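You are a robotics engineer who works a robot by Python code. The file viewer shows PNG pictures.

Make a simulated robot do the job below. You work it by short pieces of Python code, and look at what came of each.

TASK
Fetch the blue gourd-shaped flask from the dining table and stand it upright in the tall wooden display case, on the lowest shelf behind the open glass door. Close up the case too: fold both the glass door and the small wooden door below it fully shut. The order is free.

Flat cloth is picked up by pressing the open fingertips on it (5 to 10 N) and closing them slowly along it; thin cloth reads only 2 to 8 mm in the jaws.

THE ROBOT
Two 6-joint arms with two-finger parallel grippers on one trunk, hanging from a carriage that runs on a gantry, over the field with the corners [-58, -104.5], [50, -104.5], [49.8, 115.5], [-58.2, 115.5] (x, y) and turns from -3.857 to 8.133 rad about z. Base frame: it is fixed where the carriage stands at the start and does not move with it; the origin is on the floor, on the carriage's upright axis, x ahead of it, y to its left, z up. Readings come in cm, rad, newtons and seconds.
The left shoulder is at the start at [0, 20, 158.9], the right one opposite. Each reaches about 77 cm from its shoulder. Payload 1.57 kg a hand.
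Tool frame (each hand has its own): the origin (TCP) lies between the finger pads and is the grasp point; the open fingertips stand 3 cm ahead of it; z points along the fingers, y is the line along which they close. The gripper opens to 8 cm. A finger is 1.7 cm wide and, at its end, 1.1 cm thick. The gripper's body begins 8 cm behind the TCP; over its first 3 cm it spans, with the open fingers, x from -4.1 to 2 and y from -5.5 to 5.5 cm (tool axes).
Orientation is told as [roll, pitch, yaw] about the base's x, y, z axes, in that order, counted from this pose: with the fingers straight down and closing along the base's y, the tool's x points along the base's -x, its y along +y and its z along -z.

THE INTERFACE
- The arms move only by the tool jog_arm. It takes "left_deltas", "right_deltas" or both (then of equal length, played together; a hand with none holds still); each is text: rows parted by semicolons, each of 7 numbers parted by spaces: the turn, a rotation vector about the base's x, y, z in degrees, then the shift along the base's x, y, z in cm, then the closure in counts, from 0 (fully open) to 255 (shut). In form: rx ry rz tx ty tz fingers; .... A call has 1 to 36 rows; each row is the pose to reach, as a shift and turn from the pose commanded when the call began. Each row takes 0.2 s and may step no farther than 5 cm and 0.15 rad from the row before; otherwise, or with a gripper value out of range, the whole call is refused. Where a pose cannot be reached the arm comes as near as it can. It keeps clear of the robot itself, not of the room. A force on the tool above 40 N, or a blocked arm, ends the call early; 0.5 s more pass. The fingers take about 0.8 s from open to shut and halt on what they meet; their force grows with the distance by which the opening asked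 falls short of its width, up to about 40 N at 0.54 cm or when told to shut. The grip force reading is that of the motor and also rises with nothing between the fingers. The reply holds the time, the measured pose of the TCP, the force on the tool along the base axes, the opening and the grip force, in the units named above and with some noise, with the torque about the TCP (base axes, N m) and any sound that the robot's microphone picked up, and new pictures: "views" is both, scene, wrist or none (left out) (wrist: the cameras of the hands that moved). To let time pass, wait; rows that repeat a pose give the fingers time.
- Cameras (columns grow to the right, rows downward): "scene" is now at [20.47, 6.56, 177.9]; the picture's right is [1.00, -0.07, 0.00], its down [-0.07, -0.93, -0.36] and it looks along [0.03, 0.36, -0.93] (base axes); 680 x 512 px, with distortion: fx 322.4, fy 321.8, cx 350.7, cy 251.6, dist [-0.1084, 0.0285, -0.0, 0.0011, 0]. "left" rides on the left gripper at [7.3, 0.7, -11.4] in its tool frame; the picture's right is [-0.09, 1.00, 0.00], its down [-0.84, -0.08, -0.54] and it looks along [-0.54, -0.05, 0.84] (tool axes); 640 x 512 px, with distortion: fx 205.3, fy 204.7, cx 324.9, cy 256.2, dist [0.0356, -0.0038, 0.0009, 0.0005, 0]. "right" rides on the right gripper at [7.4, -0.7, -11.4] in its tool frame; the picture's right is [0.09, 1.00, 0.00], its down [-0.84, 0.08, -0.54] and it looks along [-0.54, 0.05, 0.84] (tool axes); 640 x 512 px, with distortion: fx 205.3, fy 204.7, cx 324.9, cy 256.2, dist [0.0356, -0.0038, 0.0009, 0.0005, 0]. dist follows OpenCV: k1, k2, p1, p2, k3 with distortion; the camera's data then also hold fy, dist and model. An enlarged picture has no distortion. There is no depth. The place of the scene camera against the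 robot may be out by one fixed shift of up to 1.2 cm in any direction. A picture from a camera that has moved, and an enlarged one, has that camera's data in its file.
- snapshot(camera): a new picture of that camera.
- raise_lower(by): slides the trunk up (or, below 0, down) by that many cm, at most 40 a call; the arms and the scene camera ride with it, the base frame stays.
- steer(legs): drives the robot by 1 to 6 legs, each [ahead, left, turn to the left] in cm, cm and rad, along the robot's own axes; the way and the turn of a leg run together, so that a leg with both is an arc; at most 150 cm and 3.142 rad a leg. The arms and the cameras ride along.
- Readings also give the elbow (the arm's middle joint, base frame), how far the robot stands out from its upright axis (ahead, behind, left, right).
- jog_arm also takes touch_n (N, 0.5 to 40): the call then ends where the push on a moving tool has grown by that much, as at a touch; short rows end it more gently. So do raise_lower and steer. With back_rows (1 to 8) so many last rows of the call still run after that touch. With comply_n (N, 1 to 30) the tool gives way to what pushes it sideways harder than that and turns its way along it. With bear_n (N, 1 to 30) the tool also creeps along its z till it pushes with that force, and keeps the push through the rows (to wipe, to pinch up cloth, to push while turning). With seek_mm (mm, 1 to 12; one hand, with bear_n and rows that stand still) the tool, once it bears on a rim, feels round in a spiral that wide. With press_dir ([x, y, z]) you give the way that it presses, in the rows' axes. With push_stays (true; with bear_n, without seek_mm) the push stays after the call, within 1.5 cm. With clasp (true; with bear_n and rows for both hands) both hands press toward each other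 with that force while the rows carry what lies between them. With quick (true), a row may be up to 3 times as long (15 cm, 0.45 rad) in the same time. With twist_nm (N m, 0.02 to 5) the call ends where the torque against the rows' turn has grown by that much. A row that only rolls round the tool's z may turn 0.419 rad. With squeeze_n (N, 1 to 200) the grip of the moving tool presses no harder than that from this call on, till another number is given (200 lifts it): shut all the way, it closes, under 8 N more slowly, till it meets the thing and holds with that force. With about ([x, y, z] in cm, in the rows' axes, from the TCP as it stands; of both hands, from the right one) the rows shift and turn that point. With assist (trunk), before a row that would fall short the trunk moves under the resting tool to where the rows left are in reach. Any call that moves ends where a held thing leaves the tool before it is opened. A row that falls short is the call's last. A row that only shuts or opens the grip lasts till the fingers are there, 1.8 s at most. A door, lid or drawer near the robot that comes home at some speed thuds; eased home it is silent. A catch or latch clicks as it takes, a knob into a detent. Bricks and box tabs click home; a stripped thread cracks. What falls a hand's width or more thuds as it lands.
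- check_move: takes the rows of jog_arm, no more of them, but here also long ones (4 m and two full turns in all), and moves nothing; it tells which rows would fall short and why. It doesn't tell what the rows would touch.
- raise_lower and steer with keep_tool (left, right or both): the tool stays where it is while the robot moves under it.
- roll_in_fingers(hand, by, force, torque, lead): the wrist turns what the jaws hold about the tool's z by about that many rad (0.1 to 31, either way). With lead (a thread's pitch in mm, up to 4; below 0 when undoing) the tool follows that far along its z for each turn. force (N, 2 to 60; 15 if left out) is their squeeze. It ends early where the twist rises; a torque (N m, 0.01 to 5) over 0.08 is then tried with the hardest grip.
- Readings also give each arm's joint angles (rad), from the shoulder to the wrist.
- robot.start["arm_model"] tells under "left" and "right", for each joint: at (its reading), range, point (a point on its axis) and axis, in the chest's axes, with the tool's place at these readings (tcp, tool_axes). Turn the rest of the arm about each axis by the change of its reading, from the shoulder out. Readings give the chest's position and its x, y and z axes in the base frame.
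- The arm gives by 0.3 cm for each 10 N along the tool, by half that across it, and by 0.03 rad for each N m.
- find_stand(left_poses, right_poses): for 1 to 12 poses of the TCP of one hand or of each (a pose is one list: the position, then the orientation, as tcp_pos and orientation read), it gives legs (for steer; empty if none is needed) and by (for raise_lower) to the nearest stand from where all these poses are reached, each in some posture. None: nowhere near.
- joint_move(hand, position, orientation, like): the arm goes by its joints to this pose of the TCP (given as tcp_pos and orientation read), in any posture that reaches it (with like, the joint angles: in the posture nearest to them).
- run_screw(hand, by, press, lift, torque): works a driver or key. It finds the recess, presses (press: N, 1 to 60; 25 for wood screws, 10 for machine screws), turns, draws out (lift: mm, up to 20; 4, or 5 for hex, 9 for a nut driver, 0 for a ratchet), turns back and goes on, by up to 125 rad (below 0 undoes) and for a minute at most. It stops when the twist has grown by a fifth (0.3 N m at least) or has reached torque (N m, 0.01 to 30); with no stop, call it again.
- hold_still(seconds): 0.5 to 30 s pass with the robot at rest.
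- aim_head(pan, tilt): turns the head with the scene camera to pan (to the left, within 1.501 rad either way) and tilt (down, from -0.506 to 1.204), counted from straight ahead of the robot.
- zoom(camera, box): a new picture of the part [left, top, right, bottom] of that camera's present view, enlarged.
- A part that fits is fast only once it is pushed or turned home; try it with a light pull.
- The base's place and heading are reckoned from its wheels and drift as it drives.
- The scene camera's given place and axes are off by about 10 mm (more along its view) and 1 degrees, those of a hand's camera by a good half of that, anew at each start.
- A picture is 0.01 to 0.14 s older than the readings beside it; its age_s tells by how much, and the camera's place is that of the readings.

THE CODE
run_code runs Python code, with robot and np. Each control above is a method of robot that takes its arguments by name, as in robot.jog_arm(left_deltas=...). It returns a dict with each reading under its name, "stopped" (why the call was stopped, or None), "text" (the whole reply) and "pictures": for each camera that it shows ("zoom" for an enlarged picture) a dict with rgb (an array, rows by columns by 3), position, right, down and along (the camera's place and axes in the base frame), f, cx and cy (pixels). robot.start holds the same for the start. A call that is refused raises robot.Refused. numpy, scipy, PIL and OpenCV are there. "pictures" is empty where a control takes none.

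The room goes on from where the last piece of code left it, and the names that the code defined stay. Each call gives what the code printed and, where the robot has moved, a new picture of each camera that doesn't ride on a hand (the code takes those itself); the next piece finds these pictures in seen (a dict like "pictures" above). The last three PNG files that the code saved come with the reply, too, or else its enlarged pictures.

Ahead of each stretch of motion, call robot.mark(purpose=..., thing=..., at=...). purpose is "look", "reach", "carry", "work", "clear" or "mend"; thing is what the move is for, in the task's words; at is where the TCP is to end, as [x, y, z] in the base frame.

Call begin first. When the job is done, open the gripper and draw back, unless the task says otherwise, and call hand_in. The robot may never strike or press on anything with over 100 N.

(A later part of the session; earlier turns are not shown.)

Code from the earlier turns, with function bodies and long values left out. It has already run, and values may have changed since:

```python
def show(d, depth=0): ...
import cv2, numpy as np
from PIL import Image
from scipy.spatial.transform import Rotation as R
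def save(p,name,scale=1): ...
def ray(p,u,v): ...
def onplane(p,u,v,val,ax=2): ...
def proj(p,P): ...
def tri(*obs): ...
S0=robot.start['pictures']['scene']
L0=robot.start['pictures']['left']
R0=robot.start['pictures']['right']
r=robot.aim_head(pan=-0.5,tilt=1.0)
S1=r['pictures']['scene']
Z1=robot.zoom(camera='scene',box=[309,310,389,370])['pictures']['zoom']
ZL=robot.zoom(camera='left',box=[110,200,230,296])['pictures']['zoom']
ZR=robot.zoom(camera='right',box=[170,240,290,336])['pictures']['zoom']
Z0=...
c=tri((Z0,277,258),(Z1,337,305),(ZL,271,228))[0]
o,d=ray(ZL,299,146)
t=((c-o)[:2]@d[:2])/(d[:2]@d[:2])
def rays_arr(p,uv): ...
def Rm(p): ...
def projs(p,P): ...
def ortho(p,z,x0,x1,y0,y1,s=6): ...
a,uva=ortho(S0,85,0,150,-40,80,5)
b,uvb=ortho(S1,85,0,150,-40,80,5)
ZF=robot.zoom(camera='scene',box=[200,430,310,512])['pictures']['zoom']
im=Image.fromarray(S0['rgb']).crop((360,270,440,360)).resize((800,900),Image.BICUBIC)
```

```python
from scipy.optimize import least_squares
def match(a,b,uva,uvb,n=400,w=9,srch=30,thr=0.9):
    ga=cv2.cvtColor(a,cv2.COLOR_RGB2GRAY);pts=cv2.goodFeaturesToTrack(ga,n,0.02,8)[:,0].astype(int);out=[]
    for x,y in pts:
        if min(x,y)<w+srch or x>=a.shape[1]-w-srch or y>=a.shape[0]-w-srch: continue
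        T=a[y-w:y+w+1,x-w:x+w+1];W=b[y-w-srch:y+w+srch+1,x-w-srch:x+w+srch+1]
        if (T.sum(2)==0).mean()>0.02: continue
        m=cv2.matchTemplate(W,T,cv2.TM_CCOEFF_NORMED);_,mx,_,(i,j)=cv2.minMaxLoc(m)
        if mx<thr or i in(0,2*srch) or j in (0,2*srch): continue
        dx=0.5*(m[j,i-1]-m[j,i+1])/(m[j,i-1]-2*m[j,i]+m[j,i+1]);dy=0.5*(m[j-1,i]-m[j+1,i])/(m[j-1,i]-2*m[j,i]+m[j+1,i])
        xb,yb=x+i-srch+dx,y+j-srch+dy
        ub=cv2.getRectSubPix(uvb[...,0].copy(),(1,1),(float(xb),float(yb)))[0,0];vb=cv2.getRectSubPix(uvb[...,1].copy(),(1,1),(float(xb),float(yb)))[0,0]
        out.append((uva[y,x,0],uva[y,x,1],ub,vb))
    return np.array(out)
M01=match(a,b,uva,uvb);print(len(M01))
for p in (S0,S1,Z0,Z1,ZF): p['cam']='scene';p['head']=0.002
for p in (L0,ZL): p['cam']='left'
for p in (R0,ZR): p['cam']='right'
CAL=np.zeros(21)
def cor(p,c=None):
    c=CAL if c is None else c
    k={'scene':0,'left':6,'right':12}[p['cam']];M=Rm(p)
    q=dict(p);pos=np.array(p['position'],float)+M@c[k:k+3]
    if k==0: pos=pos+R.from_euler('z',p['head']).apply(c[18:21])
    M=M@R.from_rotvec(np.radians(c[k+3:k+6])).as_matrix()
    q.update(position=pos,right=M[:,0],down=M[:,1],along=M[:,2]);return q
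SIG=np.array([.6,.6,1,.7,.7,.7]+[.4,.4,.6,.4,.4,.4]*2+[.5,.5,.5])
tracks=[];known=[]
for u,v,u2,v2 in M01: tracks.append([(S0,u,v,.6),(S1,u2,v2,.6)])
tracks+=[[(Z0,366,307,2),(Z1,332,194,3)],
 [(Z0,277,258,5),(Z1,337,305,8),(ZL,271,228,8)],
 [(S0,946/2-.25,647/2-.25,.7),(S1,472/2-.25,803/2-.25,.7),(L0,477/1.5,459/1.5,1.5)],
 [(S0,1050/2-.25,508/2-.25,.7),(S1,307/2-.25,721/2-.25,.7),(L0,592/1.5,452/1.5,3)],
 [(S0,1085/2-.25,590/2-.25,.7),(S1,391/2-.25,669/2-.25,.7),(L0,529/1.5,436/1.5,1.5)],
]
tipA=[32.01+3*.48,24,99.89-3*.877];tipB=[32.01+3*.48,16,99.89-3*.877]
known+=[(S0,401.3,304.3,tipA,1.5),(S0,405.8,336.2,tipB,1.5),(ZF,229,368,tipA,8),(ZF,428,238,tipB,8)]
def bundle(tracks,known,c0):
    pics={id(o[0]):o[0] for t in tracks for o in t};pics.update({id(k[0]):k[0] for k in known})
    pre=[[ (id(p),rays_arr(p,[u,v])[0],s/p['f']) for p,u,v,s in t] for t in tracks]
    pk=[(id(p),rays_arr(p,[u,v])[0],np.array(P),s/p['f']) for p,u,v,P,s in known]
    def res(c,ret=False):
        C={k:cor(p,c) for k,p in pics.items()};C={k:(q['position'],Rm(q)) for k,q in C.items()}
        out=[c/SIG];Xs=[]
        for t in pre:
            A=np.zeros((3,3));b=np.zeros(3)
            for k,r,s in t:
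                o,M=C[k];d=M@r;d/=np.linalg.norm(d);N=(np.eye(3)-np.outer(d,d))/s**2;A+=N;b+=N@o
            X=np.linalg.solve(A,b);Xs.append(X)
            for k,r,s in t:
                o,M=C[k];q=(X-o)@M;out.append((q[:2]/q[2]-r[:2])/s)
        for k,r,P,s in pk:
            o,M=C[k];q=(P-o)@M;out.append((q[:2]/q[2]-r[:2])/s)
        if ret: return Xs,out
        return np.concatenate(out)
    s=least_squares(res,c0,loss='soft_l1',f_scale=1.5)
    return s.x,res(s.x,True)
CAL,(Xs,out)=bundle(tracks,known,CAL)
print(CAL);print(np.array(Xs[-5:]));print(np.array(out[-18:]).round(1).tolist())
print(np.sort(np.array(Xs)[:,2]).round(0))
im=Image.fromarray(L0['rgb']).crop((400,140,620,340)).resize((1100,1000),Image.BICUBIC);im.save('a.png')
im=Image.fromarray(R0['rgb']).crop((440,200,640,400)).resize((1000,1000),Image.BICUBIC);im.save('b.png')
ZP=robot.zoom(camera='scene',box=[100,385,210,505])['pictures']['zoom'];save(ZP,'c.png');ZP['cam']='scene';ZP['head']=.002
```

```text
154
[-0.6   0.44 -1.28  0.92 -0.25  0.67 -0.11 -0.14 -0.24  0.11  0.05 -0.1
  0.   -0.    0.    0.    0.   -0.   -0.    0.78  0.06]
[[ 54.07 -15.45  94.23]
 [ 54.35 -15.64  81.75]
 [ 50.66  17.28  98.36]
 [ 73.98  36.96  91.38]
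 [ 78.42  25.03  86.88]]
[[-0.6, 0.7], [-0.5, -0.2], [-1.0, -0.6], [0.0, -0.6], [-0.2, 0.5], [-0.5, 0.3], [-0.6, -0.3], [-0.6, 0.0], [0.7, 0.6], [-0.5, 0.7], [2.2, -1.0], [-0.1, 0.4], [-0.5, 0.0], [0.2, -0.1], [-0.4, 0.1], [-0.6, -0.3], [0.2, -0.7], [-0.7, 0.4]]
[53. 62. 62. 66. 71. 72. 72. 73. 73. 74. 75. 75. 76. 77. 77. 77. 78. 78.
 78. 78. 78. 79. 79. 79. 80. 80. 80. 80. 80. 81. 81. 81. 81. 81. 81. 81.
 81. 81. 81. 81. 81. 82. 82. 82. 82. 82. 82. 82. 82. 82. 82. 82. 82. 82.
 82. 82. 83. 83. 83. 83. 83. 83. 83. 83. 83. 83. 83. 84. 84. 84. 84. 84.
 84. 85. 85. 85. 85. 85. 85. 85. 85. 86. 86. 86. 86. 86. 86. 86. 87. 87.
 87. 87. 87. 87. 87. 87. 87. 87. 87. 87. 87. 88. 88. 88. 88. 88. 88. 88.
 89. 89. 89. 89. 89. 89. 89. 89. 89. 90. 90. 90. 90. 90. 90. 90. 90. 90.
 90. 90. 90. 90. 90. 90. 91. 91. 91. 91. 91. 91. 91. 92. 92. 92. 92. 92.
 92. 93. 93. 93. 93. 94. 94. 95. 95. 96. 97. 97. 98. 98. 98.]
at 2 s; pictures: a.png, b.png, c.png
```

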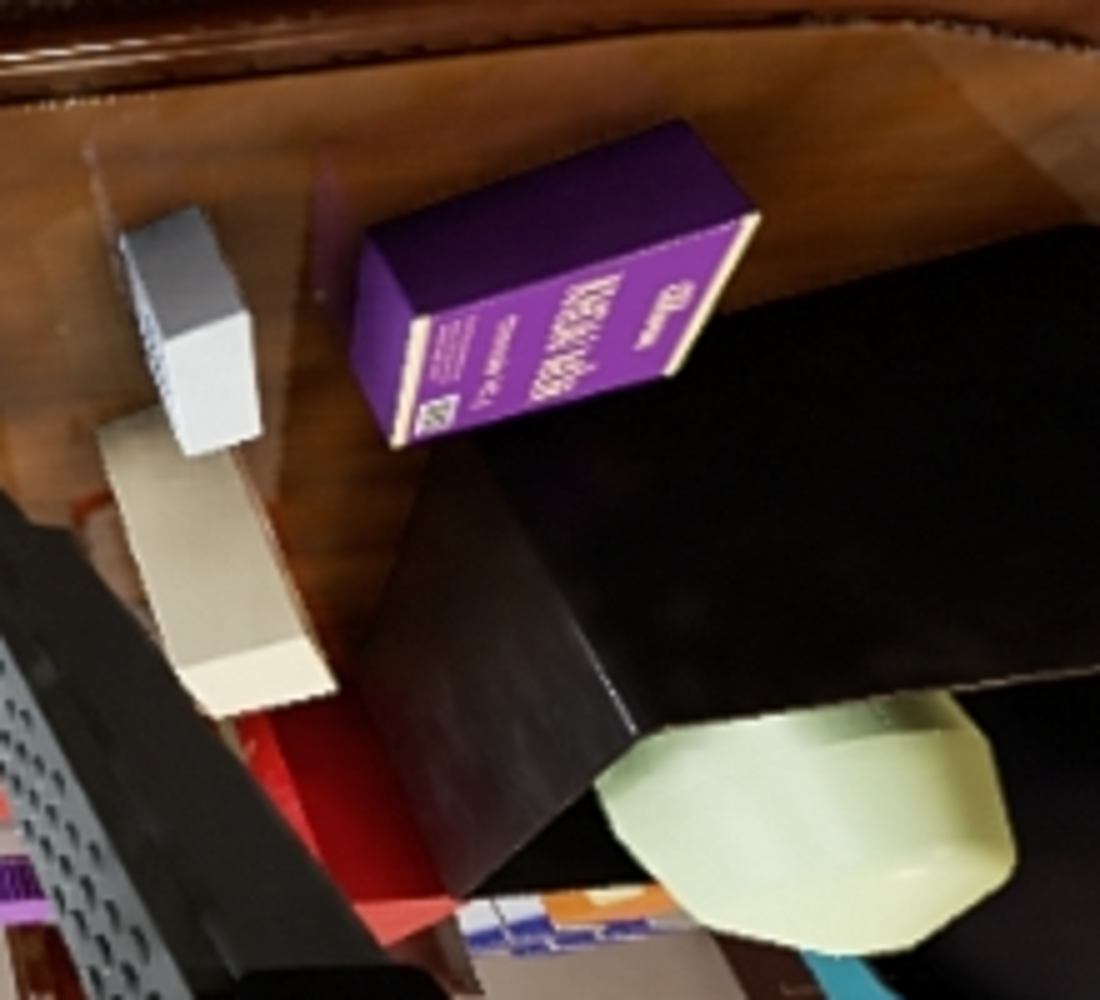

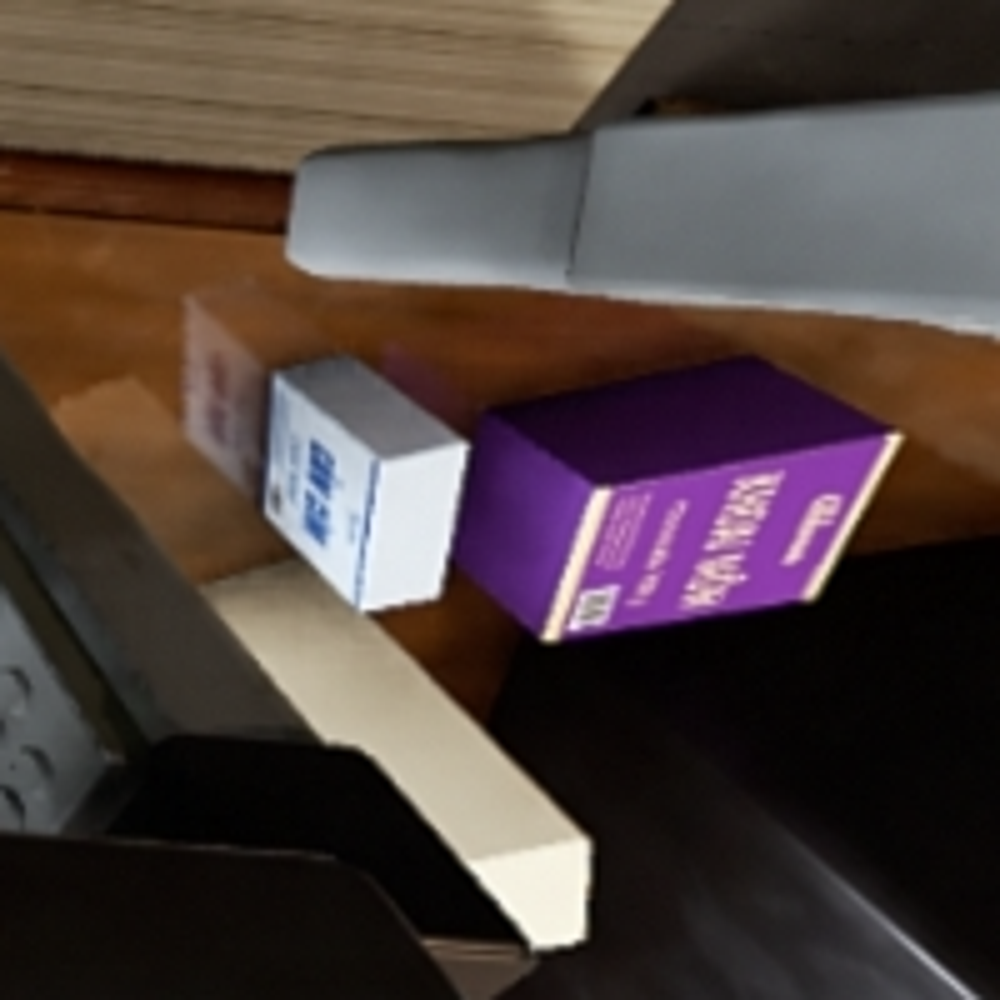

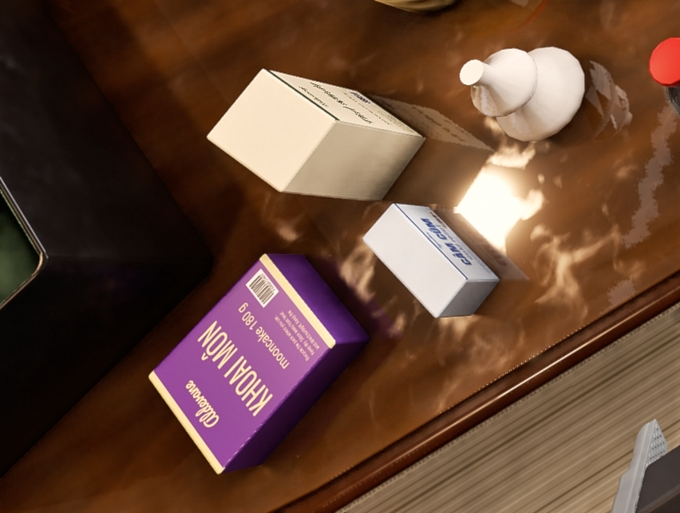

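```python
def A_(x,y): return (L0,400+x/5-.4,140+y/5-.4,.7)
def B_(x,y): return (R0,440+x/5-.4,200+y/5-.4,.7)
ex=[((760,214),(903,434),(219,474)),((674,375),(815,601),(149,377)),((393,447),(543,641),(264,254)),((418,317),(599,487),(335,343)),((368,232),(488,410),(369,336)),
((246,309),(467,442),(436,318)),((165,340),(378,460),(467,281)),((190,455),(362,611),(394,203)),((260,434),(441,598),(363,239)),((122,237),(277,373),(499,279)),
((303,638),(588,838),(281,191)),((337,692),(586,940),(207,137)),((180,672),(468,862),(337,121)),((98,428),(203,585),(424,138))]
tr2=[[A_(*a_),B_(*b_),(ZP,*z_,2)] for a_,b_,z_ in ex]
kn2=[(L0,563/1.5,336/1.5,tipA,4),(L0,407/1.5,349/1.5,tipB,4),(R0,565/1.5,345/1.5,[33.56,6.25,96.97],4),(R0,392/1.5,325/1.5,[33.56,-1.75,96.97],4)]
tracks+=tr2;known+=kn2
CAL,(Xs,out)=bundle(tracks,known,CAL)
print(CAL);print(np.array(Xs[-19:]));print(np.array(out[-50:]).round(1).tolist())
AM=robot.start['arm_model']
def fk(hand,q,full=False):
    m=AM[hand];Rr=np.eye(3);t=np.zeros(3);pts=[]
    for i in range(7):
        ax=np.array(m['axis'][i],float);p=np.array(m['point'][i],float)
        pts.append(Rr@p+t)
        if np.linalg.norm(ax)<.5: continue
        Ri=R.from_rotvec(ax/np.linalg.norm(ax)*(q[i]-m['at'][i])).as_matrix()
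        t=t+Rr@(p-Ri@p);Rr=Rr@Ri
    P=Rr@np.array(m['tcp'])+t;T=Rr@np.array(m['tool_axes']).T
    return (P,T,np.array(pts)) if full else (P,T)
T0=np.diag([-1.,1,-1])
def ori2T(o): return R.from_euler('xyz',o).as_matrix()@T0
def T2ori(T): return R.from_matrix(T@T0).as_euler('xyz')
def ik(hand,P,T,stand,q0):
    # stand = x,y,heading,chest z
    Rz=R.from_euler('z',stand[2]).as_matrix();c=np.array([stand[0],stand[1],stand[3]])
    Pl=Rz.T@(np.array(P)-c);Tl=Rz.T@T;idx=[0,1,3,4,5,6];rg=np.array(AM[hand]['range'])[idx]
    def f(x):
        q=np.zeros(7);q[idx]=x;p,t=fk(hand,q)
        return np.r_[p-Pl,30*R.from_matrix(t@Tl.T).as_rotvec()]
    s=least_squares(f,np.clip(np.array(q0)[idx],rg[:,0]+1e-4,rg[:,1]-1e-4),bounds=(rg[:,0],rg[:,1]))
    q=np.zeros(7);q[idx]=s.x;pts=fk(hand,q,True)[2]@Rz.T+c
    return q,np.linalg.norm(s.fun),pts
print(fk('left',r['left_joint angles']),ori2T(r['left_orientation']))
s0=cor(S0);s1=cor(S1)
for nm,(u,v) in dict(casefar=(392,285),shelfleg=(412,285),fridge1=(420,670),fridge2=(414,843),door=(477,503),casemid=(378,385)).items(): print(nm,onplane(s0,u/2,v/2,0),onplane(s0,u/2,v/2,8))
```

```text
[-0.54  0.59 -1.07  0.95 -0.06  1.03 -0.04  0.15 -0.43 -0.01 -0.07 -0.09
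  0.24  0.67  0.51  0.21  0.3  -0.35  0.03  1.05 -0.  ]
[[ 53.85 -15.31  94.51]
 [ 54.05 -15.44  82.35]
 [ 50.64  17.21  98.74]
 [ 73.97  36.61  91.75]
 [ 78.27  24.73  87.33]
 [ 45.98  54.42  82.93]
 [ 53.72  57.81  83.17]
 [ 57.4   50.18  82.94]
 [ 49.55  46.74  82.76]
 [ 49.78  46.78  78.33]
 [ 47.46  40.05  83.45]
 [ 48.56  37.73  83.47]
 [ 55.84  41.27  83.59]
 [ 54.64  43.53  83.7 ]
 [ 48.64  37.71  78.46]
 [ 58.08  44.4   90.9 ]
 [ 63.89  48.31  91.07]
 [ 60.33  40.53  91.09]
 [ 60.69  40.7   78.45]]
[[0.1, 0.1], [-0.2, 0.0], [-0.0, 0.0], [0.3, -0.0], [0.8, -0.4], [0.1, -0.3], [0.1, -0.1], [0.9, -0.3], [0.1, -0.3], [-0.1, 0.1], [-0.4, 0.1], [-0.0, 0.1], [-0.6, -0.1], [-0.9, 0.8], [-0.2, 0.4], [0.7, -0.1], [0.5, -0.3], [0.2, -0.3], [-0.5, -0.4], [1.3, -0.2], [0.0, -0.2], [-1.0, 0.4], [0.1, -0.6], [-0.2, 0.1], [0.0, 0.5], [0.3, -0.8], [0.0, -0.1], [0.1, -0.3], [0.4, 0.1], [0.1, -0.1], [1.0, 0.1], [0.1, -0.1], [0.2, -0.2], [-0.2, 0.2], [0.3, -0.5], [-0.0, -0.1], [-0.1, 0.2], [-8.0, 2.3], [-1.0, 1.9], [0.2, 0.0], [-1.3, 0.5], [-0.1, 0.3], [-0.9, 0.4], [-1.0, 0.0], [0.7, -0.2], [-0.1, 0.7], [0.2, 0.5], [1.5, 0.4], [-1.0, 0.8], [1.5, 1.7]]
(array([ 32.1 ,  19.99, -58.89]), array([[-0.88, -0.  ,  0.48],
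       [-0.  ,  1.  ,  0.  ],
       [-0.48,  0.  , -0.88]])) [[-0.88  0.    0.48]
 [ 0.    1.    0.  ]
 [-0.48  0.   -0.88]]
casefar [-80.18 175.45   0.  ] [-75.7 167.9   8. ]
shelfleg [-72.51 174.42   0.  ] [-68.38 166.91   8.  ]
fridge1 [-57.68  36.39   0.  ] [-54.21  35.07   8.  ]
fridge2 [-57.24  -8.28   0.  ] [-53.78  -7.61   8.  ]
door [-43.18  85.67   0.  ] [-40.36  82.13   8.  ]
casemid [-79.84 132.13   0.  ] [-75.37 126.51   8.  ]
at 2 s; pictures: none, as the robot has not moved
```

```python
l0=cor(L0);r0=cor(R0)
for h in (44,46,48):
    print(h,'seat1 far edge',onplane(s0,750/2,427/2,h),onplane(l0,880/1.5,90/1.5,h),' near edge',onplane(l0,580/1.5,60/1.5,h),onplane(r0,660/1.5,240/1.5,h),'seat2',onplane(s0,780/2,683/2,h),onplane(r0,585/1.5,230/1.5,h),onplane(r0,343/1.5,230/1.5,h))
for h in (90,95,100,105):
    print(h,onplane(s0,641/2,292/2,h),onplane(s0,646/2,540/2,h),onplane(s0,658/2,660/2,h),onplane(s1,920/2,920/2,h),'| far chair',onplane(s1,555/2,287/2,h),onplane(s1,735/2,229/2,h))
print('table edge',onplane(s0,850/2,720/2,78.3),onplane(s0,885/2,980/2,78.3))
c=np.array([53.95,-15.4,0]);z1=cor(Z1);z0=cor(Z0)
for nm,(u,v,w) in dict(top=(332,194,46),up=(335,245,125),low=(337,305,174)).items():
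    o,d=ray(z1,u,v);t=((c-o)[:2]@d[:2])/(d[:2]@d[:2]);P=o+t*d
    print(nm,P,'dia',w*((P-o)@z1['along'])/Z1['f'])
for nm,(u,v) in dict(top=(366,307),up=(323,284),low=(277,258)).items():
    o,d=ray(z0,u,v);t=((c-o)[:2]@d[:2])/(d[:2]@d[:2]);print(nm,o+t*d)
print('basket',[onplane(s1,u/2,v/2,80) for u,v in [(800,628),(673,470),(930,555)]])
print('teapot',onplane(s1,553/2,706/2,85),onplane(s1,598/2,748/2,88))
print('fridge top', [onplane(s0,u/2,v/2,-57.4,0) for u,v in [(250,603),(205,893)]])
print('door top',[onplane(s0,388/2,397/2,y,1) for y in (80,85,90)])
ZW=robot.zoom(camera='left',box=[340,190,440,320])
```

```text
44 seat1 far edge [36.84 79.99 44.  ] [48.01 83.33 44.  ]  near edge [39.09 35.24 44.  ] [32.68 36.67 44.  ] seat2 [36.16 20.53 44.  ] [32.27 21.58 44.  ] [ 37.07 -25.16  44.  ]
46 seat1 far edge [36.59 78.91 46.  ] [47.11 81.34 46.  ]  near edge [38.48 34.78 46.  ] [32.51 35.64 46.  ] seat2 [35.92 20.33 46.  ] [32.11 20.99 46.  ] [ 36.76 -24.36  46.  ]
48 seat1 far edge [36.34 77.82 48.  ] [46.22 79.35 48.  ]  near edge [37.87 34.31 48.  ] [32.34 34.6  48.  ] seat2 [35.68 20.12 48.  ] [31.95 20.41 48.  ] [ 36.46 -23.56  48.  ]
90 [15.33 83.42 90.  ] [13.84 37.77 90.  ] [14.47 20.35 90.  ] [ 13.28 -23.7   90.  ] | far chair [146.11 -30.77  90.  ] [144.76 -76.64  90.  ]
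95 [15.59 79.1  95.  ] [14.18 36.02 95.  ] [14.78 19.58 95.  ] [ 14.03 -22.49  95.  ] | far chair [139.48 -29.18  95.  ] [138.2  -72.49  95.  ]
100 [ 15.85  74.77 100.  ] [ 14.52  34.26 100.  ] [ 15.08  18.81 100.  ] [ 14.78 -21.29 100.  ] | far chair [132.85 -27.58 100.  ] [131.65 -68.35 100.  ]
105 [ 16.11  70.45 105.  ] [ 14.86  32.51 105.  ] [ 15.39  18.04 105.  ] [ 15.53 -20.08 105.  ] | far chair [126.22 -25.98 105.  ] [125.09 -64.2  105.  ]
table edge [41.8  10.55 78.3 ] [ 41.3  -24.23  78.3 ]
top [ 53.94 -15.41  94.05] dia 1.5199538686063596
up [ 53.94 -15.42  88.9 ] dia 4.3309496053828225
low [ 53.96 -15.39  82.16] dia 6.393455619085421
top [ 54.01 -15.31  94.29]
up [ 53.97 -15.36  89.36]
low [ 53.97 -15.38  83.28]
basket [array([ 55.56, -35.75,  80.  ]), array([ 94.84, -32.84,  80.  ]), array([ 55.41, -63.72,  80.  ])]
teapot [61.77  4.8  85.  ] [52.12  1.37 88.  ]
fridge top [array([-57.4 ,  37.59,  74.14]), array([-57.4 ,  -7.69,  75.05])]
door top [array([-38.4 ,  80.  ,  69.76]), array([-42.37,  85.  ,  62.32]), array([-46.35,  90.  ,  54.89])]
at 2 s; pictures: 011_zoom.png
```

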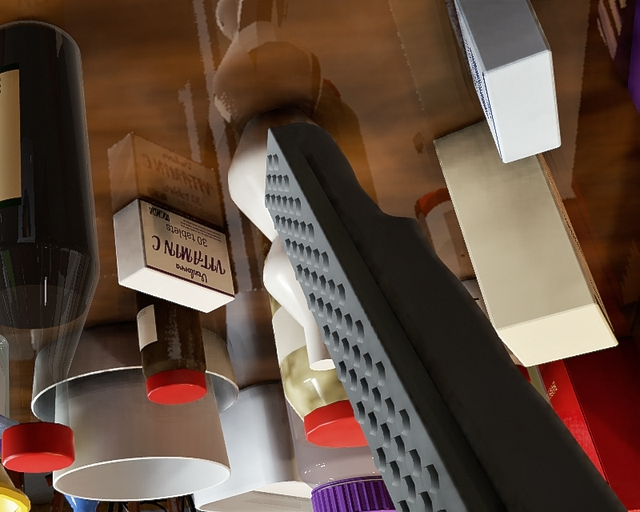

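```python
from scipy.spatial.transform import Slerp
def Tdir(yaw,down,roll=0):
    # fingers point along azimuth yaw, 'down' rad below level; camera underneath at roll 0
    return R.from_euler('z',yaw).as_matrix()@ori2T([0,-(np.pi/2-down),0])@R.from_euler('z',roll).as_matrix()
def pose(r,h): return np.array(r[h+'_tcp_pos'],float),ori2T(r[h+'_orientation'])
def path(P0,Ta,wps,n,ease=True):
    # smooth path through waypoints [(P,T),...]
    from scipy.interpolate import PchipInterpolator,CubicSpline
    Ps=np.array([P0]+[w[0] for w in wps],float);Rs=R.from_matrix(np.array([Ta]+[w[1] for w in wps]))
    d=np.array([max(np.linalg.norm(Ps[i+1]-Ps[i])/5,(Rs[i+1]*Rs[i].inv()).magnitude()/.15,1e-3) for i in range(len(wps))])
    s=np.r_[0,np.cumsum(d)]/d.sum();t=np.arange(1,n+1)/n
    if ease: t=0.5*t+0.5*(0.5-0.5*np.cos(np.pi*t))
    t=np.clip(t,0,1);s[-1]=1
    return list(zip(PchipInterpolator(s,Ps)(t),Slerp(s,Rs)(t).as_matrix()))
def rows(P0,Ta,pts,g):
    g=np.broadcast_to(g,(len(pts),))
    return '; '.join(' '.join('%.3f'%x for x in np.r_[np.degrees(R.from_matrix(T@Ta.T).as_rotvec()),P-P0])+' %d'%gg for (P,T),gg in zip(pts,g))
def brief(r):
    for k in ('stopped','time_s','left_tcp_pos','left_orientation','left_wrist_force','left_opening','left_elbow','right_tcp_pos','right_orientation','right_wrist_force','right_moment','right_opening','right_finger_force','right_elbow','robot x, y, heading','chest position','stands out'):
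        print(k,r.get(k))
    for k in r:
        if 'sound' in k or 'heard' in k: print(k,r[k])
DN=np.radians(20);TG=Tdir(0,DN)
st=(22,4.6,0,144.9);qn=[0,-.3,0,1.2,0,.3,0]
for P in ([45,-15.4,98],[54,-15.4,88.8],[50,-15.4,104]):
    q,e,pts=ik('right',P,TG,st,qn);print(q,round(e,2),pts[3],pts[4],pts[5])
q,e,pts=ik('left',[47,24.6,109],TG,st,qn);print(q,round(e,2),pts[3],pts[4],pts[5])
PR,TR=pose(r,'right');PL,TL=pose(r,'left')
pr=path(PR,TR,[([31,-9,109],Tdir(0.25,np.radians(55))),([23,-20,112],TG)],13)
pl=path(PL,TL,[([25,20,123],TG)],13)
q=r['right_joint angles']
for P,T in pr:
    q,e,pts=ik('right',P,T,(0,0,0,158.9),q);cam=P+T@[7.4,-.7,-11.4];print(P,q,round(e,2),'wrist',pts[5],'cam',cam)
c=robot.check_move(left_deltas=rows(PL,TL,pl,0),right_deltas=rows(PR,TR,pr,0));print(c['text'])
```

```text
[ 0.02 -0.71  0.    1.79 -0.14  0.15  0.13] 0.0 [  4.74 -14.98 119.79] [  9.78 -15.09 113.28] [ 23.86 -15.4  105.7 ]
[ 0.   -0.25  0.    1.09 -0.01  0.39  0.01] 0.0 [ 17.65 -15.34 114.74] [ 21.   -15.36 107.22] [ 32.86 -15.4   96.5 ]
[ 0.01 -0.65  0.    2.06  0.03 -0.18 -0.03] 0.0 [  6.21 -15.26 118.84] [ 13.08 -15.31 114.32] [ 28.86 -15.4  111.7 ]
[ 0.01 -0.8   0.    2.31  0.03 -0.29 -0.04] 0.0 [  2.59  24.36 121.41] [  9.9   24.44 117.63] [ 25.86  24.6  116.69]
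[ 33.53   1.21 101.06] [-0.58  0.82  0.    0.03 -0.03 -0.83  0.58] 1.43 wrist [ 33.48   1.83 122.7 ] cam [ 25.53   0.26 112.02]
[ 33.4   -0.15 102.43] [-0.57  0.82  0.    0.03 -0.08 -0.79  0.57] 3.72 wrist [ 33.64   1.49 122.64] cam [ 24.66  -1.43 112.78]
[ 33.13  -1.79 104.  ] [-0.56  0.81  0.    0.03 -0.14 -0.74  0.57] 6.49 wrist [ 33.64   0.97 122.34] cam [ 23.56  -3.51 113.52]
[ 32.7   -3.67 105.65] [-0.54  0.79  0.    0.03 -0.22 -0.67  0.59] 9.58 wrist [ 33.27   0.2  121.57] cam [ 22.29  -5.91 114.13]
[ 32.1   -5.73 107.2 ] [-0.53  0.75  0.    0.03 -0.36 -0.54  0.67] 12.75 wrist [ 32.02  -1.04 119.87] cam [ 20.93  -8.57 114.44]
[ 31.38  -7.9  108.5 ] [-0.52  0.64  0.    0.03 -0.85 -0.32  1.1 ] 15.55 wrist [ 28.33  -3.57 116.06] cam [ 19.59 -11.37 114.33]
[ 30.56 -10.1  109.44] [-0.52  0.43  0.    0.03 -2.36 -0.44  2.61] 16.84 wrist [ 20.02  -8.43 110.19] cam [ 18.16 -13.64 113.78]
[ 29.43 -12.25 110.28] [-0.52  0.29  0.    0.03 -2.6  -0.76  2.89] 16.75 wrist [ 13.89 -11.95 107.43] cam [ 16.45 -15.24 113.07]
[ 28.05 -14.27 110.98] [-0.49  0.2   0.    0.03 -2.68 -0.96  2.99] 16.06 wrist [ 10.16 -14.58 106.23] cam [ 14.72 -16.71 112.26]
[ 26.59 -16.11 111.5 ] [-0.02 -0.6   0.    1.94 -2.86  0.34  2.83] 1.82 wrist [  7.63 -19.8  123.3 ] cam [ 13.12 -18.01 111.38]
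[ 25.19 -17.7  111.81] [-0.03 -0.66  0.    1.9  -2.86  0.15  2.84] 0.99 wrist [  5.22 -19.83 122.06] cam [ 11.72 -19.12 110.49]
[ 23.97 -19.   111.96] [-0.17 -0.69  0.    1.84 -1.65 -0.14  1.71] 0.0 wrist [  3.29 -19.41 120.82] cam [ 10.59 -20.02 109.65]
[ 23. -20. 112.] [-0.04 -0.71  0.    1.79 -2.86 -0.15  2.88] 0.09 wrist [  1.86 -19.89 119.7 ] cam [  9.76 -20.7  108.95]
right hand would fall short: row 1, 2, 3, 4, 5, 6, 7, 8, 9, 10, 11, 12, 13 (row 1: joint 3 at its end (1 is at the shoulder); short by 1.3 cm and 0.052 rad; another posture of the arm reaches the last pose; with assist the robot looks for a place from which the rows are in reach)
at 2 s; pictures: scene
```

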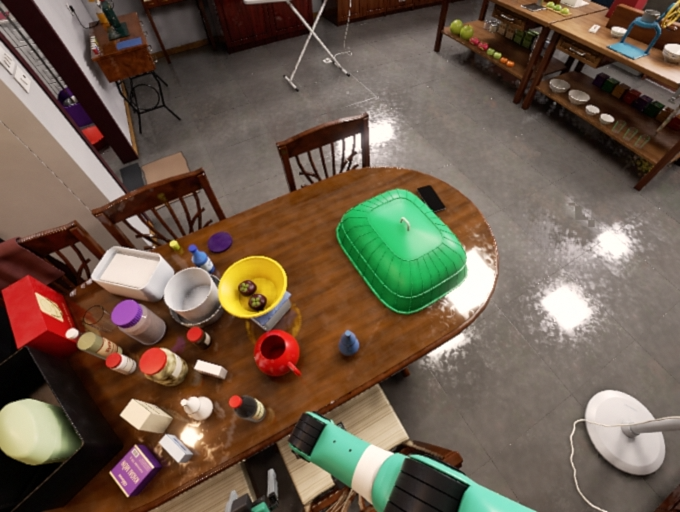

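```python
qa=np.array(r['right_joint angles']);qb,e,_=ik('right',[23,-20,112],TG,(0,0,0,158.9),qn);print(qb,e)
for t in np.linspace(0,1,11):
    P,T,pts=fk('right',qa+(qb-qa)*t,True);c=np.array([0,0,158.9]);print(round(t,1),P+c,'tip',P+c+3*T[:,2],'cam',P+c+T@[7.4,-.7,-11.4],'wrist',pts[5]+c)
print(robot.check_move(left_deltas=rows(PL,TL,path(PL,TL,[([25,20,123],TG)],9),0))['text'])
```

```text
[ 0.02 -0.71  0.    1.79 -0.14  0.15  0.13] 1.8422435501934408e-13
0.0 [ 33.54   2.17 100.  ] tip [33.54  2.17 97.  ] cam [ 26.14   1.47 111.4 ] wrist [ 33.54   2.16 122.5 ]
0.1 [34.75 -0.22 97.29] tip [35.08 -0.07 94.31] cam [ 26.12  -1.44 107.75] wrist [ 32.25  -1.38 119.62]
0.2 [35.36 -2.83 95.4 ] tip [36.03 -2.56 92.49] cam [ 25.58  -4.4  104.73] wrist [ 30.29  -4.88 117.23]
0.3 [35.37 -5.55 94.39] tip [36.4  -5.2  91.59] cam [ 24.54  -7.31 102.43] wrist [ 27.72  -8.19 115.38]
0.4 [34.82 -8.28 94.27] tip [36.17 -7.89 91.63] cam [ 23.07 -10.08 100.9 ] wrist [ 24.63 -11.22 114.12]
0.5 [ 33.72 -10.9   95.07] tip [ 35.4  -10.51  92.62] cam [ 21.23 -12.64 100.17] wrist [ 21.12 -13.87 113.48]
0.6 [ 32.17 -13.34  96.78] tip [ 34.14 -12.98  94.56] cam [ 19.11 -14.93 100.28] wrist [ 17.33 -16.09 113.47]
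0.7 [ 30.22 -15.52  99.38] tip [ 32.47 -15.21  97.41] cam [ 16.81 -16.89 101.23] wrist [ 13.36 -17.81 114.1 ]
0.8 [ 27.97 -17.38 102.82] tip [ 30.45 -17.16 101.14] cam [ 14.41 -18.51 103.01] wrist [  9.37 -19.03 115.37]
0.9 [ 25.53 -18.87 107.05] tip [ 28.2  -18.76 105.69] cam [ 12.03 -19.77 105.59] wrist [  5.5  -19.75 117.25]
1.0 [ 23. -20. 112.] tip [ 25.82 -20.   110.97] cam [  9.76 -20.7  108.95] wrist [  1.86 -20.   119.7 ]
every row is in reach
at 2 s; pictures: scene
```

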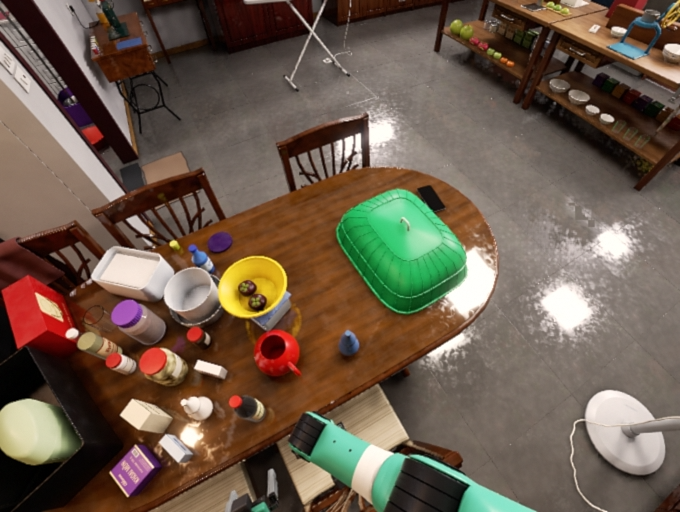

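```python
qb,e,_=ik('right',[29,-20,118],TG,(0,0,0,158.9),[0,-.6,0,2,0,-.2,0]);print(qb,e)
for t in np.linspace(0,1,11):
    P,T,pts=fk('right',qa+(qb-qa)*t,True);c=np.array([0,0,158.9]);print(round(t,1),P+c,'tip',P+c+3*T[:,2],'cam',P+c+T@[7.4,-.7,-11.4],'wrist',pts[5]+c)
st=(18,4.6,0,142.9)
for P in ([47,-15.4,102],[48,-15.4,94],[54,-15.4,88.8],[50,-15.4,104]):
    q,e,pts=ik('right',P,TG,st,qn);print(q,round(e,2),pts[3],pts[4],pts[5])
q,e,pts=ik('left',[43,24.6,109],TG,st,[0,-.6,0,2,0,-.2,0]);print(q,round(e,2),pts[3],pts[4],pts[5])
```

```text
[ 0.01 -0.62  0.    2.05  0.02 -0.21 -0.03] 2.3176281059469736e-12
0.0 [ 33.54   2.17 100.  ] tip [33.54  2.17 97.  ] cam [ 26.14   1.47 111.4 ] wrist [ 33.54   2.16 122.5 ]
0.1 [35.22  0.46 98.09] tip [35.54  0.65 95.11] cam [ 26.68  -0.93 108.59] wrist [ 32.87  -0.95 120.42]
0.2 [36.43 -1.57 96.97] tip [37.07 -1.24 94.06] cam [ 26.76  -3.46 106.37] wrist [ 31.6   -4.09 118.8 ]
0.3 [37.12 -3.85 96.68] tip [38.1  -3.42 93.88] cam [ 26.42  -6.04 104.8 ] wrist [ 29.76  -7.14 117.69]
0.4 [37.3  -6.3  97.25] tip [38.62 -5.8  94.6 ] cam [ 25.68  -8.6  103.94] wrist [ 27.41 -10.02 117.11]
0.5 [36.97 -8.81 98.67] tip [38.61 -8.3  96.21] cam [ 24.58 -11.07 103.83] wrist [ 24.64 -12.63 117.1 ]
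0.6 [ 36.15 -11.33 100.95] tip [ 38.1  -10.85  98.72] cam [ 23.18 -13.41 104.5 ] wrist [ 21.53 -14.92 117.67]
0.7 [ 34.89 -13.76 104.06] tip [ 37.12 -13.35 102.09] cam [ 21.54 -15.56 105.95] wrist [ 18.19 -16.81 118.82]
0.8 [ 33.24 -16.05 107.98] tip [ 35.71 -15.75 106.3 ] cam [ 19.71 -17.51 108.19] wrist [ 14.72 -18.3  120.56]
0.9 [ 31.25 -18.15 112.64] tip [ 33.92 -17.99 111.28] cam [ 17.76 -19.22 111.2 ] wrist [ 11.24 -19.36 122.86]
1.0 [ 29. -20. 118.] tip [ 31.82 -20.   116.97] cam [ 15.76 -20.7  114.95] wrist [  7.86 -20.   125.7 ]
[ 0.01 -0.62  0.    2.05  0.02 -0.21 -0.03] 0.0 [  3.06 -15.28 116.35] [ 10.03 -15.32 111.97] [ 25.86 -15.4  109.7 ]
[ 0.   -0.48  0.    1.62 -0.05  0.08  0.05] 0.0 [  6.87 -15.31 114.53] [ 12.32 -15.34 108.36] [ 26.86 -15.4  101.7 ]
[ 0.   -0.2   0.    1.17 -0.01  0.25  0.01] 0.0 [ 15.35 -15.35 112.55] [ 19.67 -15.37 105.54] [ 32.86 -15.4   96.5 ]
[ 0.   -0.54  0.    2.1   0.01 -0.34 -0.01] 0.0 [  5.36 -15.31 115.18] [ 12.87 -15.34 111.79] [ 28.86 -15.4  111.7 ]
[ 0.01 -0.81  0.    2.4   0.03 -0.37 -0.03] 0.0 [ -1.7   24.36 119.65] [  5.88  24.44 116.43] [ 21.86  24.6  116.69]
at 2 s; pictures: none, as the robot has not moved
```

```python
robot.mark(purpose='reach',thing='blue gourd-shaped flask',at=[47,-15.4,102])
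r=robot.jog_arm(left_deltas=rows(PL,TL,path(PL,TL,[([25,20,123],TG)],9),0),views='none');print(r['stopped'],r['left_tcp_pos'])
r=robot.joint_move(hand='right',position=[29,-20,118],orientation=list(map(float,T2ori(TG))),like=list(map(float,qb)));print(r['stopped'],r['right_tcp_pos'],r['right_joint angles'])
if r['stopped'] is None and abs(r['right_joint angles'][4])<.5:
    r=robot.steer(legs=[[18,4.5,0]]);S2=r['pictures']['scene'];print(r['stopped'],r['right_tcp_pos'],r['robot x, y, heading'])
    R2=robot.snapshot(camera='right')['pictures']['right']
    if r['stopped'] is None:
        r=robot.raise_lower(by=-16)
brief(r)
R3=robot.snapshot(camera='right')['pictures']['right'];save(R3,'r3.png',1.5)
```

```text
None [25.1, 19.94, 123.1]
None [29.03, -19.91, 118.05] [0.009, -0.623, 0.0, 2.053, 0.044, -0.208, -0.047]
None [47.02, -15.47, 118.1] [17.92, 4.03, 0.001]
stopped None
time_s 12.1
left_tcp_pos [43.21, 24.49, 107.3]
left_orientation [0.004, -1.216, 0.0]
left_wrist_force [0.5, -0.7, 1.0]
left_opening 8.0
left_elbow [-1.13, 25.09, 119.18]
right_tcp_pos [47.08, -15.41, 102.1]
right_orientation [-0.001, -1.223, 0.003]
right_wrist_force [-0.3, 0.2, -0.1]
right_moment [0.03, -0.01, 0.01]
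right_opening 7.99
right_finger_force 0.1
right_elbow [3.37, -15.5, 116.6]
robot x, y, heading [17.96, 4.04, 0.001]
chest position [17.99, 4.51, 143.0]
stands out [32.1, 25.2, 26.4, 26.3]
at 12 s; pictures: scene, r3.png
```

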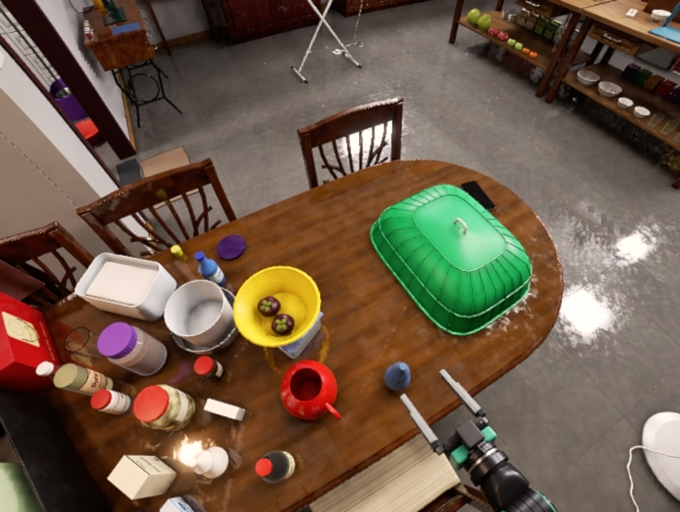

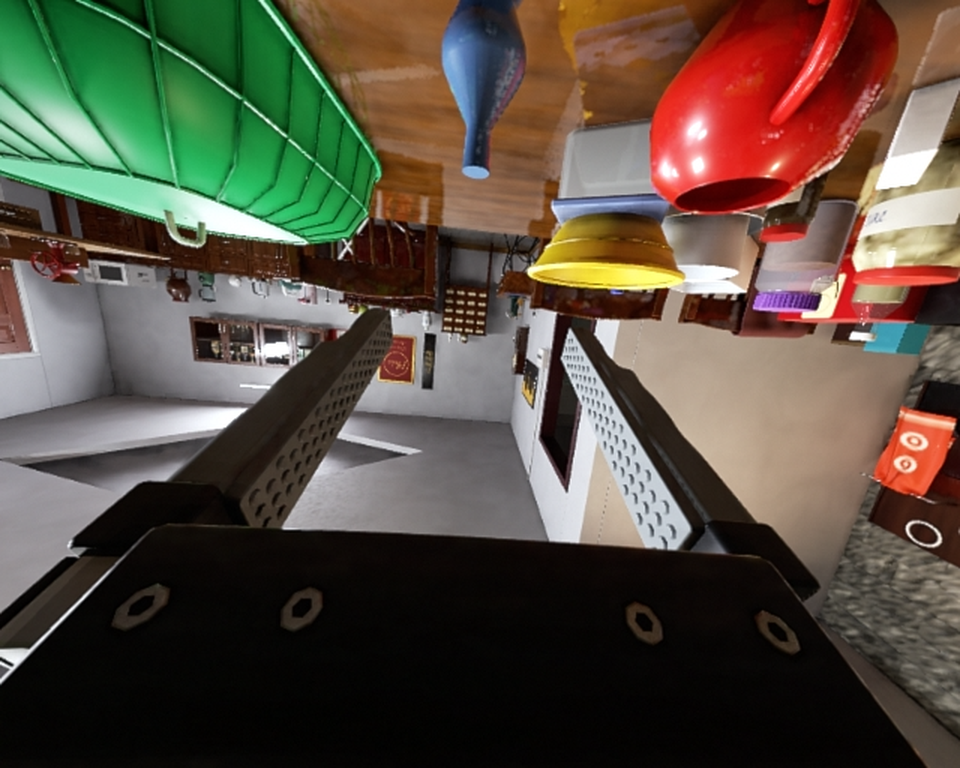

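```python
S3=seen['scene'];Z3=robot.zoom(camera='scene',box=[372,345,482,425])['pictures']['zoom'];save(Z3,'a.png')
ZR3=robot.zoom(camera='right',box=[240,0,400,128])['pictures']['zoom'];save(ZR3,'b.png')
for p in (S2,S3,Z3): p['cam']='scene';p['head']=.001
for p in (R2,R3,ZR3): p['cam']='right'
PR,TR=pose(r,'right')
tips=[PR+TR@[0,4,3],PR+TR@[0,-4,3]]
print(projs(cor(Z3),[[53.95,-15.4,94.3]]+tips),projs(cor(ZR3),[[53.95,-15.4,94.3],[53.95,-15.4,89]]))
```

```text
[[207.69 140.44]
 [206.7  269.47]
 [411.26 137.55]] [[348.83 569.89]
 [374.35 286.85]]
at 12 s; pictures: a.png, b.png
```

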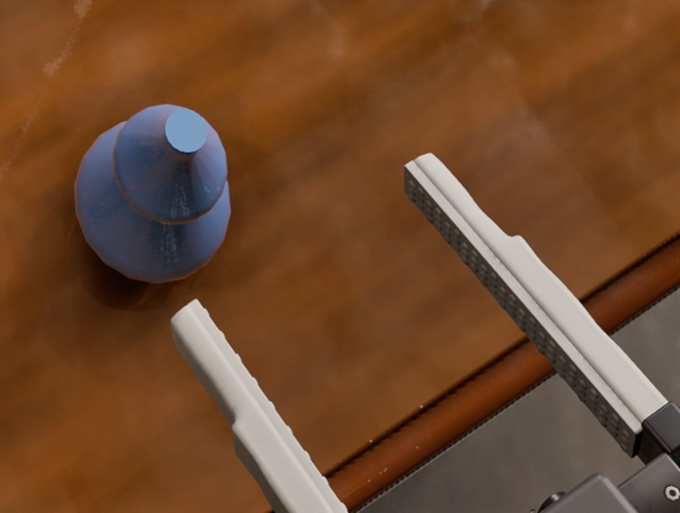

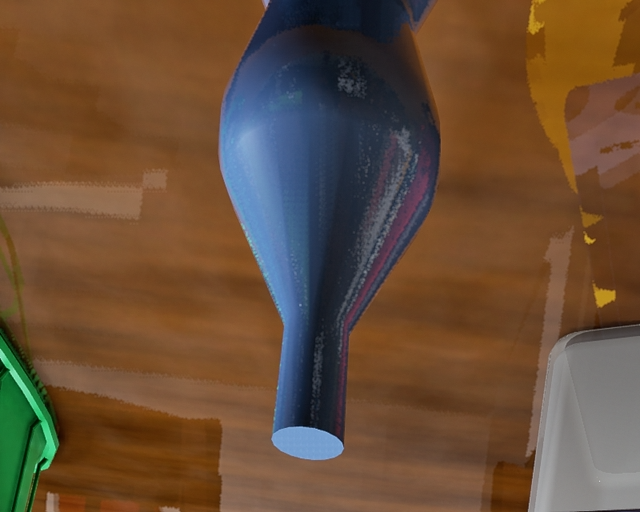

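```python
print(tri((cor(Z3),186,131),(cor(ZR3),308,443)),tri((Z3,186,131),(ZR3,308,443)))
def ov(p):
    return ortho(p,82,30,130,-60,50,6)
a,uva=ov(cor(S1));b,uvb=ov(cor(S3));M13=match(a,b,uva,uvb,srch=30,thr=.92);print(len(M13))
tr3=[[(S1,u,v,.6),(S3,u2,v2,.6)] for u,v,u2,v2 in M13]
iflask=len(M01)
tracks[iflask]=[(Z0,366,307,2),(Z1,332,194,3),(Z3,186,131,2),(ZR3,308,443,2)]
kn3=[(Z3,199,305,tips[0],8),(Z3,405,178,tips[1],8)]
CAL2,(Xs,out)=bundle(tracks+tr3,known+kn3,CAL)
print(CAL2);print(np.array(Xs[iflask:iflask+19]));print(np.array(out[-10:]).round(1).tolist())
k=1+2*len(M01);print(np.array(out[k:k+7]).round(1).tolist())
save(R2,'a.png',1.5)
```

```text
(array([ 55.05, -16.1 ,  91.4 ]), [0.45, 0.45]) (array([ 54.42, -17.18,  91.07]), [0.34, 0.34])
134
[-0.67 -0.08 -1.84  0.93 -0.16  0.84  0.01  0.09 -0.14  0.11  0.04 -0.22
  0.33  0.69  1.1   0.14  0.31 -0.24  0.22  0.52  0.3 ]
[[ 55.57 -16.36  91.72]
 [ 54.99 -16.07  81.55]
 [ 51.41  17.3   98.19]
 [ 75.38  37.35  90.68]
 [ 79.64  25.09  86.48]
 [ 46.52  55.13  82.24]
 [ 54.41  58.63  82.45]
 [ 58.18  50.86  82.22]
 [ 50.17  47.31  82.07]
 [ 50.4   47.33  77.59]
 [ 48.05  40.48  82.8 ]
 [ 49.18  38.12  82.82]
 [ 56.61  41.78  82.9 ]
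 [ 55.38  44.07  83.01]
 [ 49.25  38.08  77.76]
 [ 58.91  45.01  90.29]
 [ 64.84  49.03  90.44]
 [ 61.22  41.07  90.47]
 [ 61.55  41.21  77.66]]
[[-1.4, 0.7], [-1.6, 0.1], [0.9, 1.2], [-0.2, 2.3], [0.1, 0.7], [1.0, 0.5], [-0.8, 0.4], [0.6, 1.3], [-0.4, -0.9], [-0.7, -1.4]]
[[-1.2, -0.0], [-0.4, -0.6], [0.2, -0.1], [0.4, 0.5], [-0.6, -0.2], [-0.1, -0.4], [-0.4, 0.2]]
at 12 s; pictures: a.png
```

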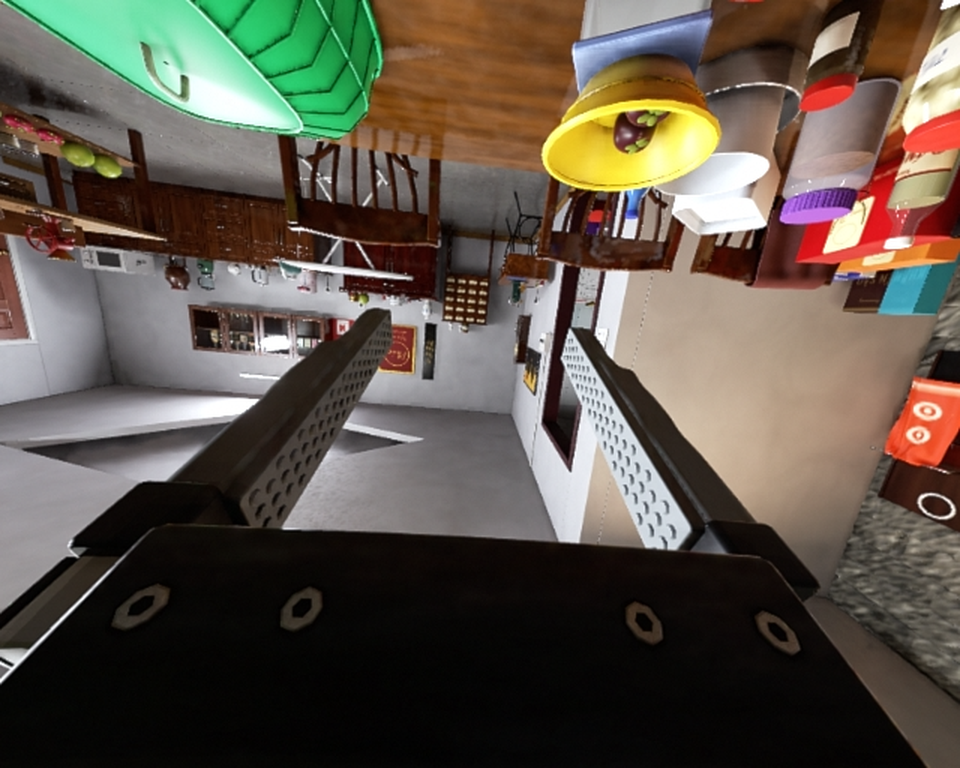

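```python
CAL=CAL2;tracks+=tr3;known+=kn3
c=np.array([55.5,-16.3,0])
def onaxis(p,u,v,c):
    o,d=ray(p,u,v);t=((c-o)[:2]@d[:2])/(d[:2]@d[:2]);return o+t*d
zr=cor(ZR3)
for nm,(u1,v1,u2,v2) in dict(up=(220,140,440,150),neck=(285,325,349,331),top=(272,440,344,446)).items():
    A1=onplane(zr,u1,v1,55.5,0);A2=onplane(zr,u2,v2,55.5,0);print(nm,(A1+A2)/2,np.linalg.norm(A1-A2))
for p,pts in ((Z1,[(332,194),(335,245),(337,305)]),(Z0,[(366,307),(323,284),(277,258)]),(Z3,[(186,131),(170,163),(153,200)])):
    print([onaxis(cor(p),u,v,c) for u,v in pts])
G=np.array([55.5,-16.3,86.8]);pre=G-7.5*TG[:,2];print(pre,'cam',G+TG@[7.4,-.7,-11.4])
for P in (pre,G):
    q,e,pts=ik('right',P,TG,(18,4.5,0,143),qn);print(q,round(e,2),pts[3],pts[4],pts[5])
pp=path(PR,TR,[(pre,TG)],6)
print(robot.check_move(right_deltas=rows(PR,TR,pp+[(G,TG)],0))['text'])
robot.mark(purpose='reach',thing='blue gourd-shaped flask',at=list(map(float,G)))
r=robot.jog_arm(right_deltas=rows(PR,TR,pp,0),views='both');brief(r)
R4=r['pictures']['right'];R4['cam']='right';save(R4,'a.png',1.5)
ZR4=robot.zoom(camera='right',box=[190,60,450,300])['pictures']['zoom'];ZR4['cam']='right';save(ZR4,'b.png')
```

```text
up [ 55.5  -16.38  86.24] 4.542425254398481
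neck [ 55.5  -16.37  89.52] 1.3773385910599787
top [ 55.5  -16.38  91.73] 1.5896867716578502
[array([ 55.47, -16.36,  91.79]), array([ 55.46, -16.37,  86.41]), array([ 55.48, -16.34,  79.39])]
[array([ 55.52, -16.26,  92.14]), array([ 55.48, -16.32,  87.01]), array([ 55.47, -16.34,  80.68])]
[array([ 55.53, -16.28,  91.96]), array([ 55.53, -16.28,  86.92]), array([ 55.48, -16.31,  80.43])]
[ 48.45 -16.3   89.37] cam [ 42.26 -17.    83.75]
[ 0.09 -0.37  0.    1.31 -0.3   0.29  0.26] 0.0 [ 10.27 -14.76 113.54] [ 14.4  -15.14 106.42] [ 27.31 -16.3   97.06]
[ 0.05 -0.08  0.    0.93 -0.13  0.38  0.11] 0.0 [ 18.94 -15.51 112.54] [ 22.37 -15.69 105.07] [ 34.36 -16.3   94.5 ]
right hand would fall short: row 3, 4, 5, 7 (row 3: the arm can't take that pose from this posture; short by 0.6 cm and 0.0 rad; another posture of the arm reaches the last pose; with assist the robot looks for a place from which the rows are in reach)
stopped None
time_s 14.4
left_tcp_pos [43.22, 24.5, 107.25]
left_orientation [0.003, -1.216, 0.0]
left_wrist_force [0.0, 0.4, 0.5]
left_opening 8.0
left_elbow [-1.13, 25.09, 119.18]
right_tcp_pos [48.42, -16.49, 89.43]
right_orientation [0.001, -1.225, 0.003]
right_wrist_force [0.7, -0.3, 0.0]
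right_moment [0.03, 0.0, -0.04]
right_opening 7.99
right_finger_force 0.1
right_elbow [10.48, -14.65, 113.52]
robot x, y, heading [17.96, 4.04, 0.001]
chest position [17.99, 4.51, 142.98]
stands out [33.4, 25.2, 26.4, 27.0]
at 14 s; pictures: scene, a.png, b.png
```

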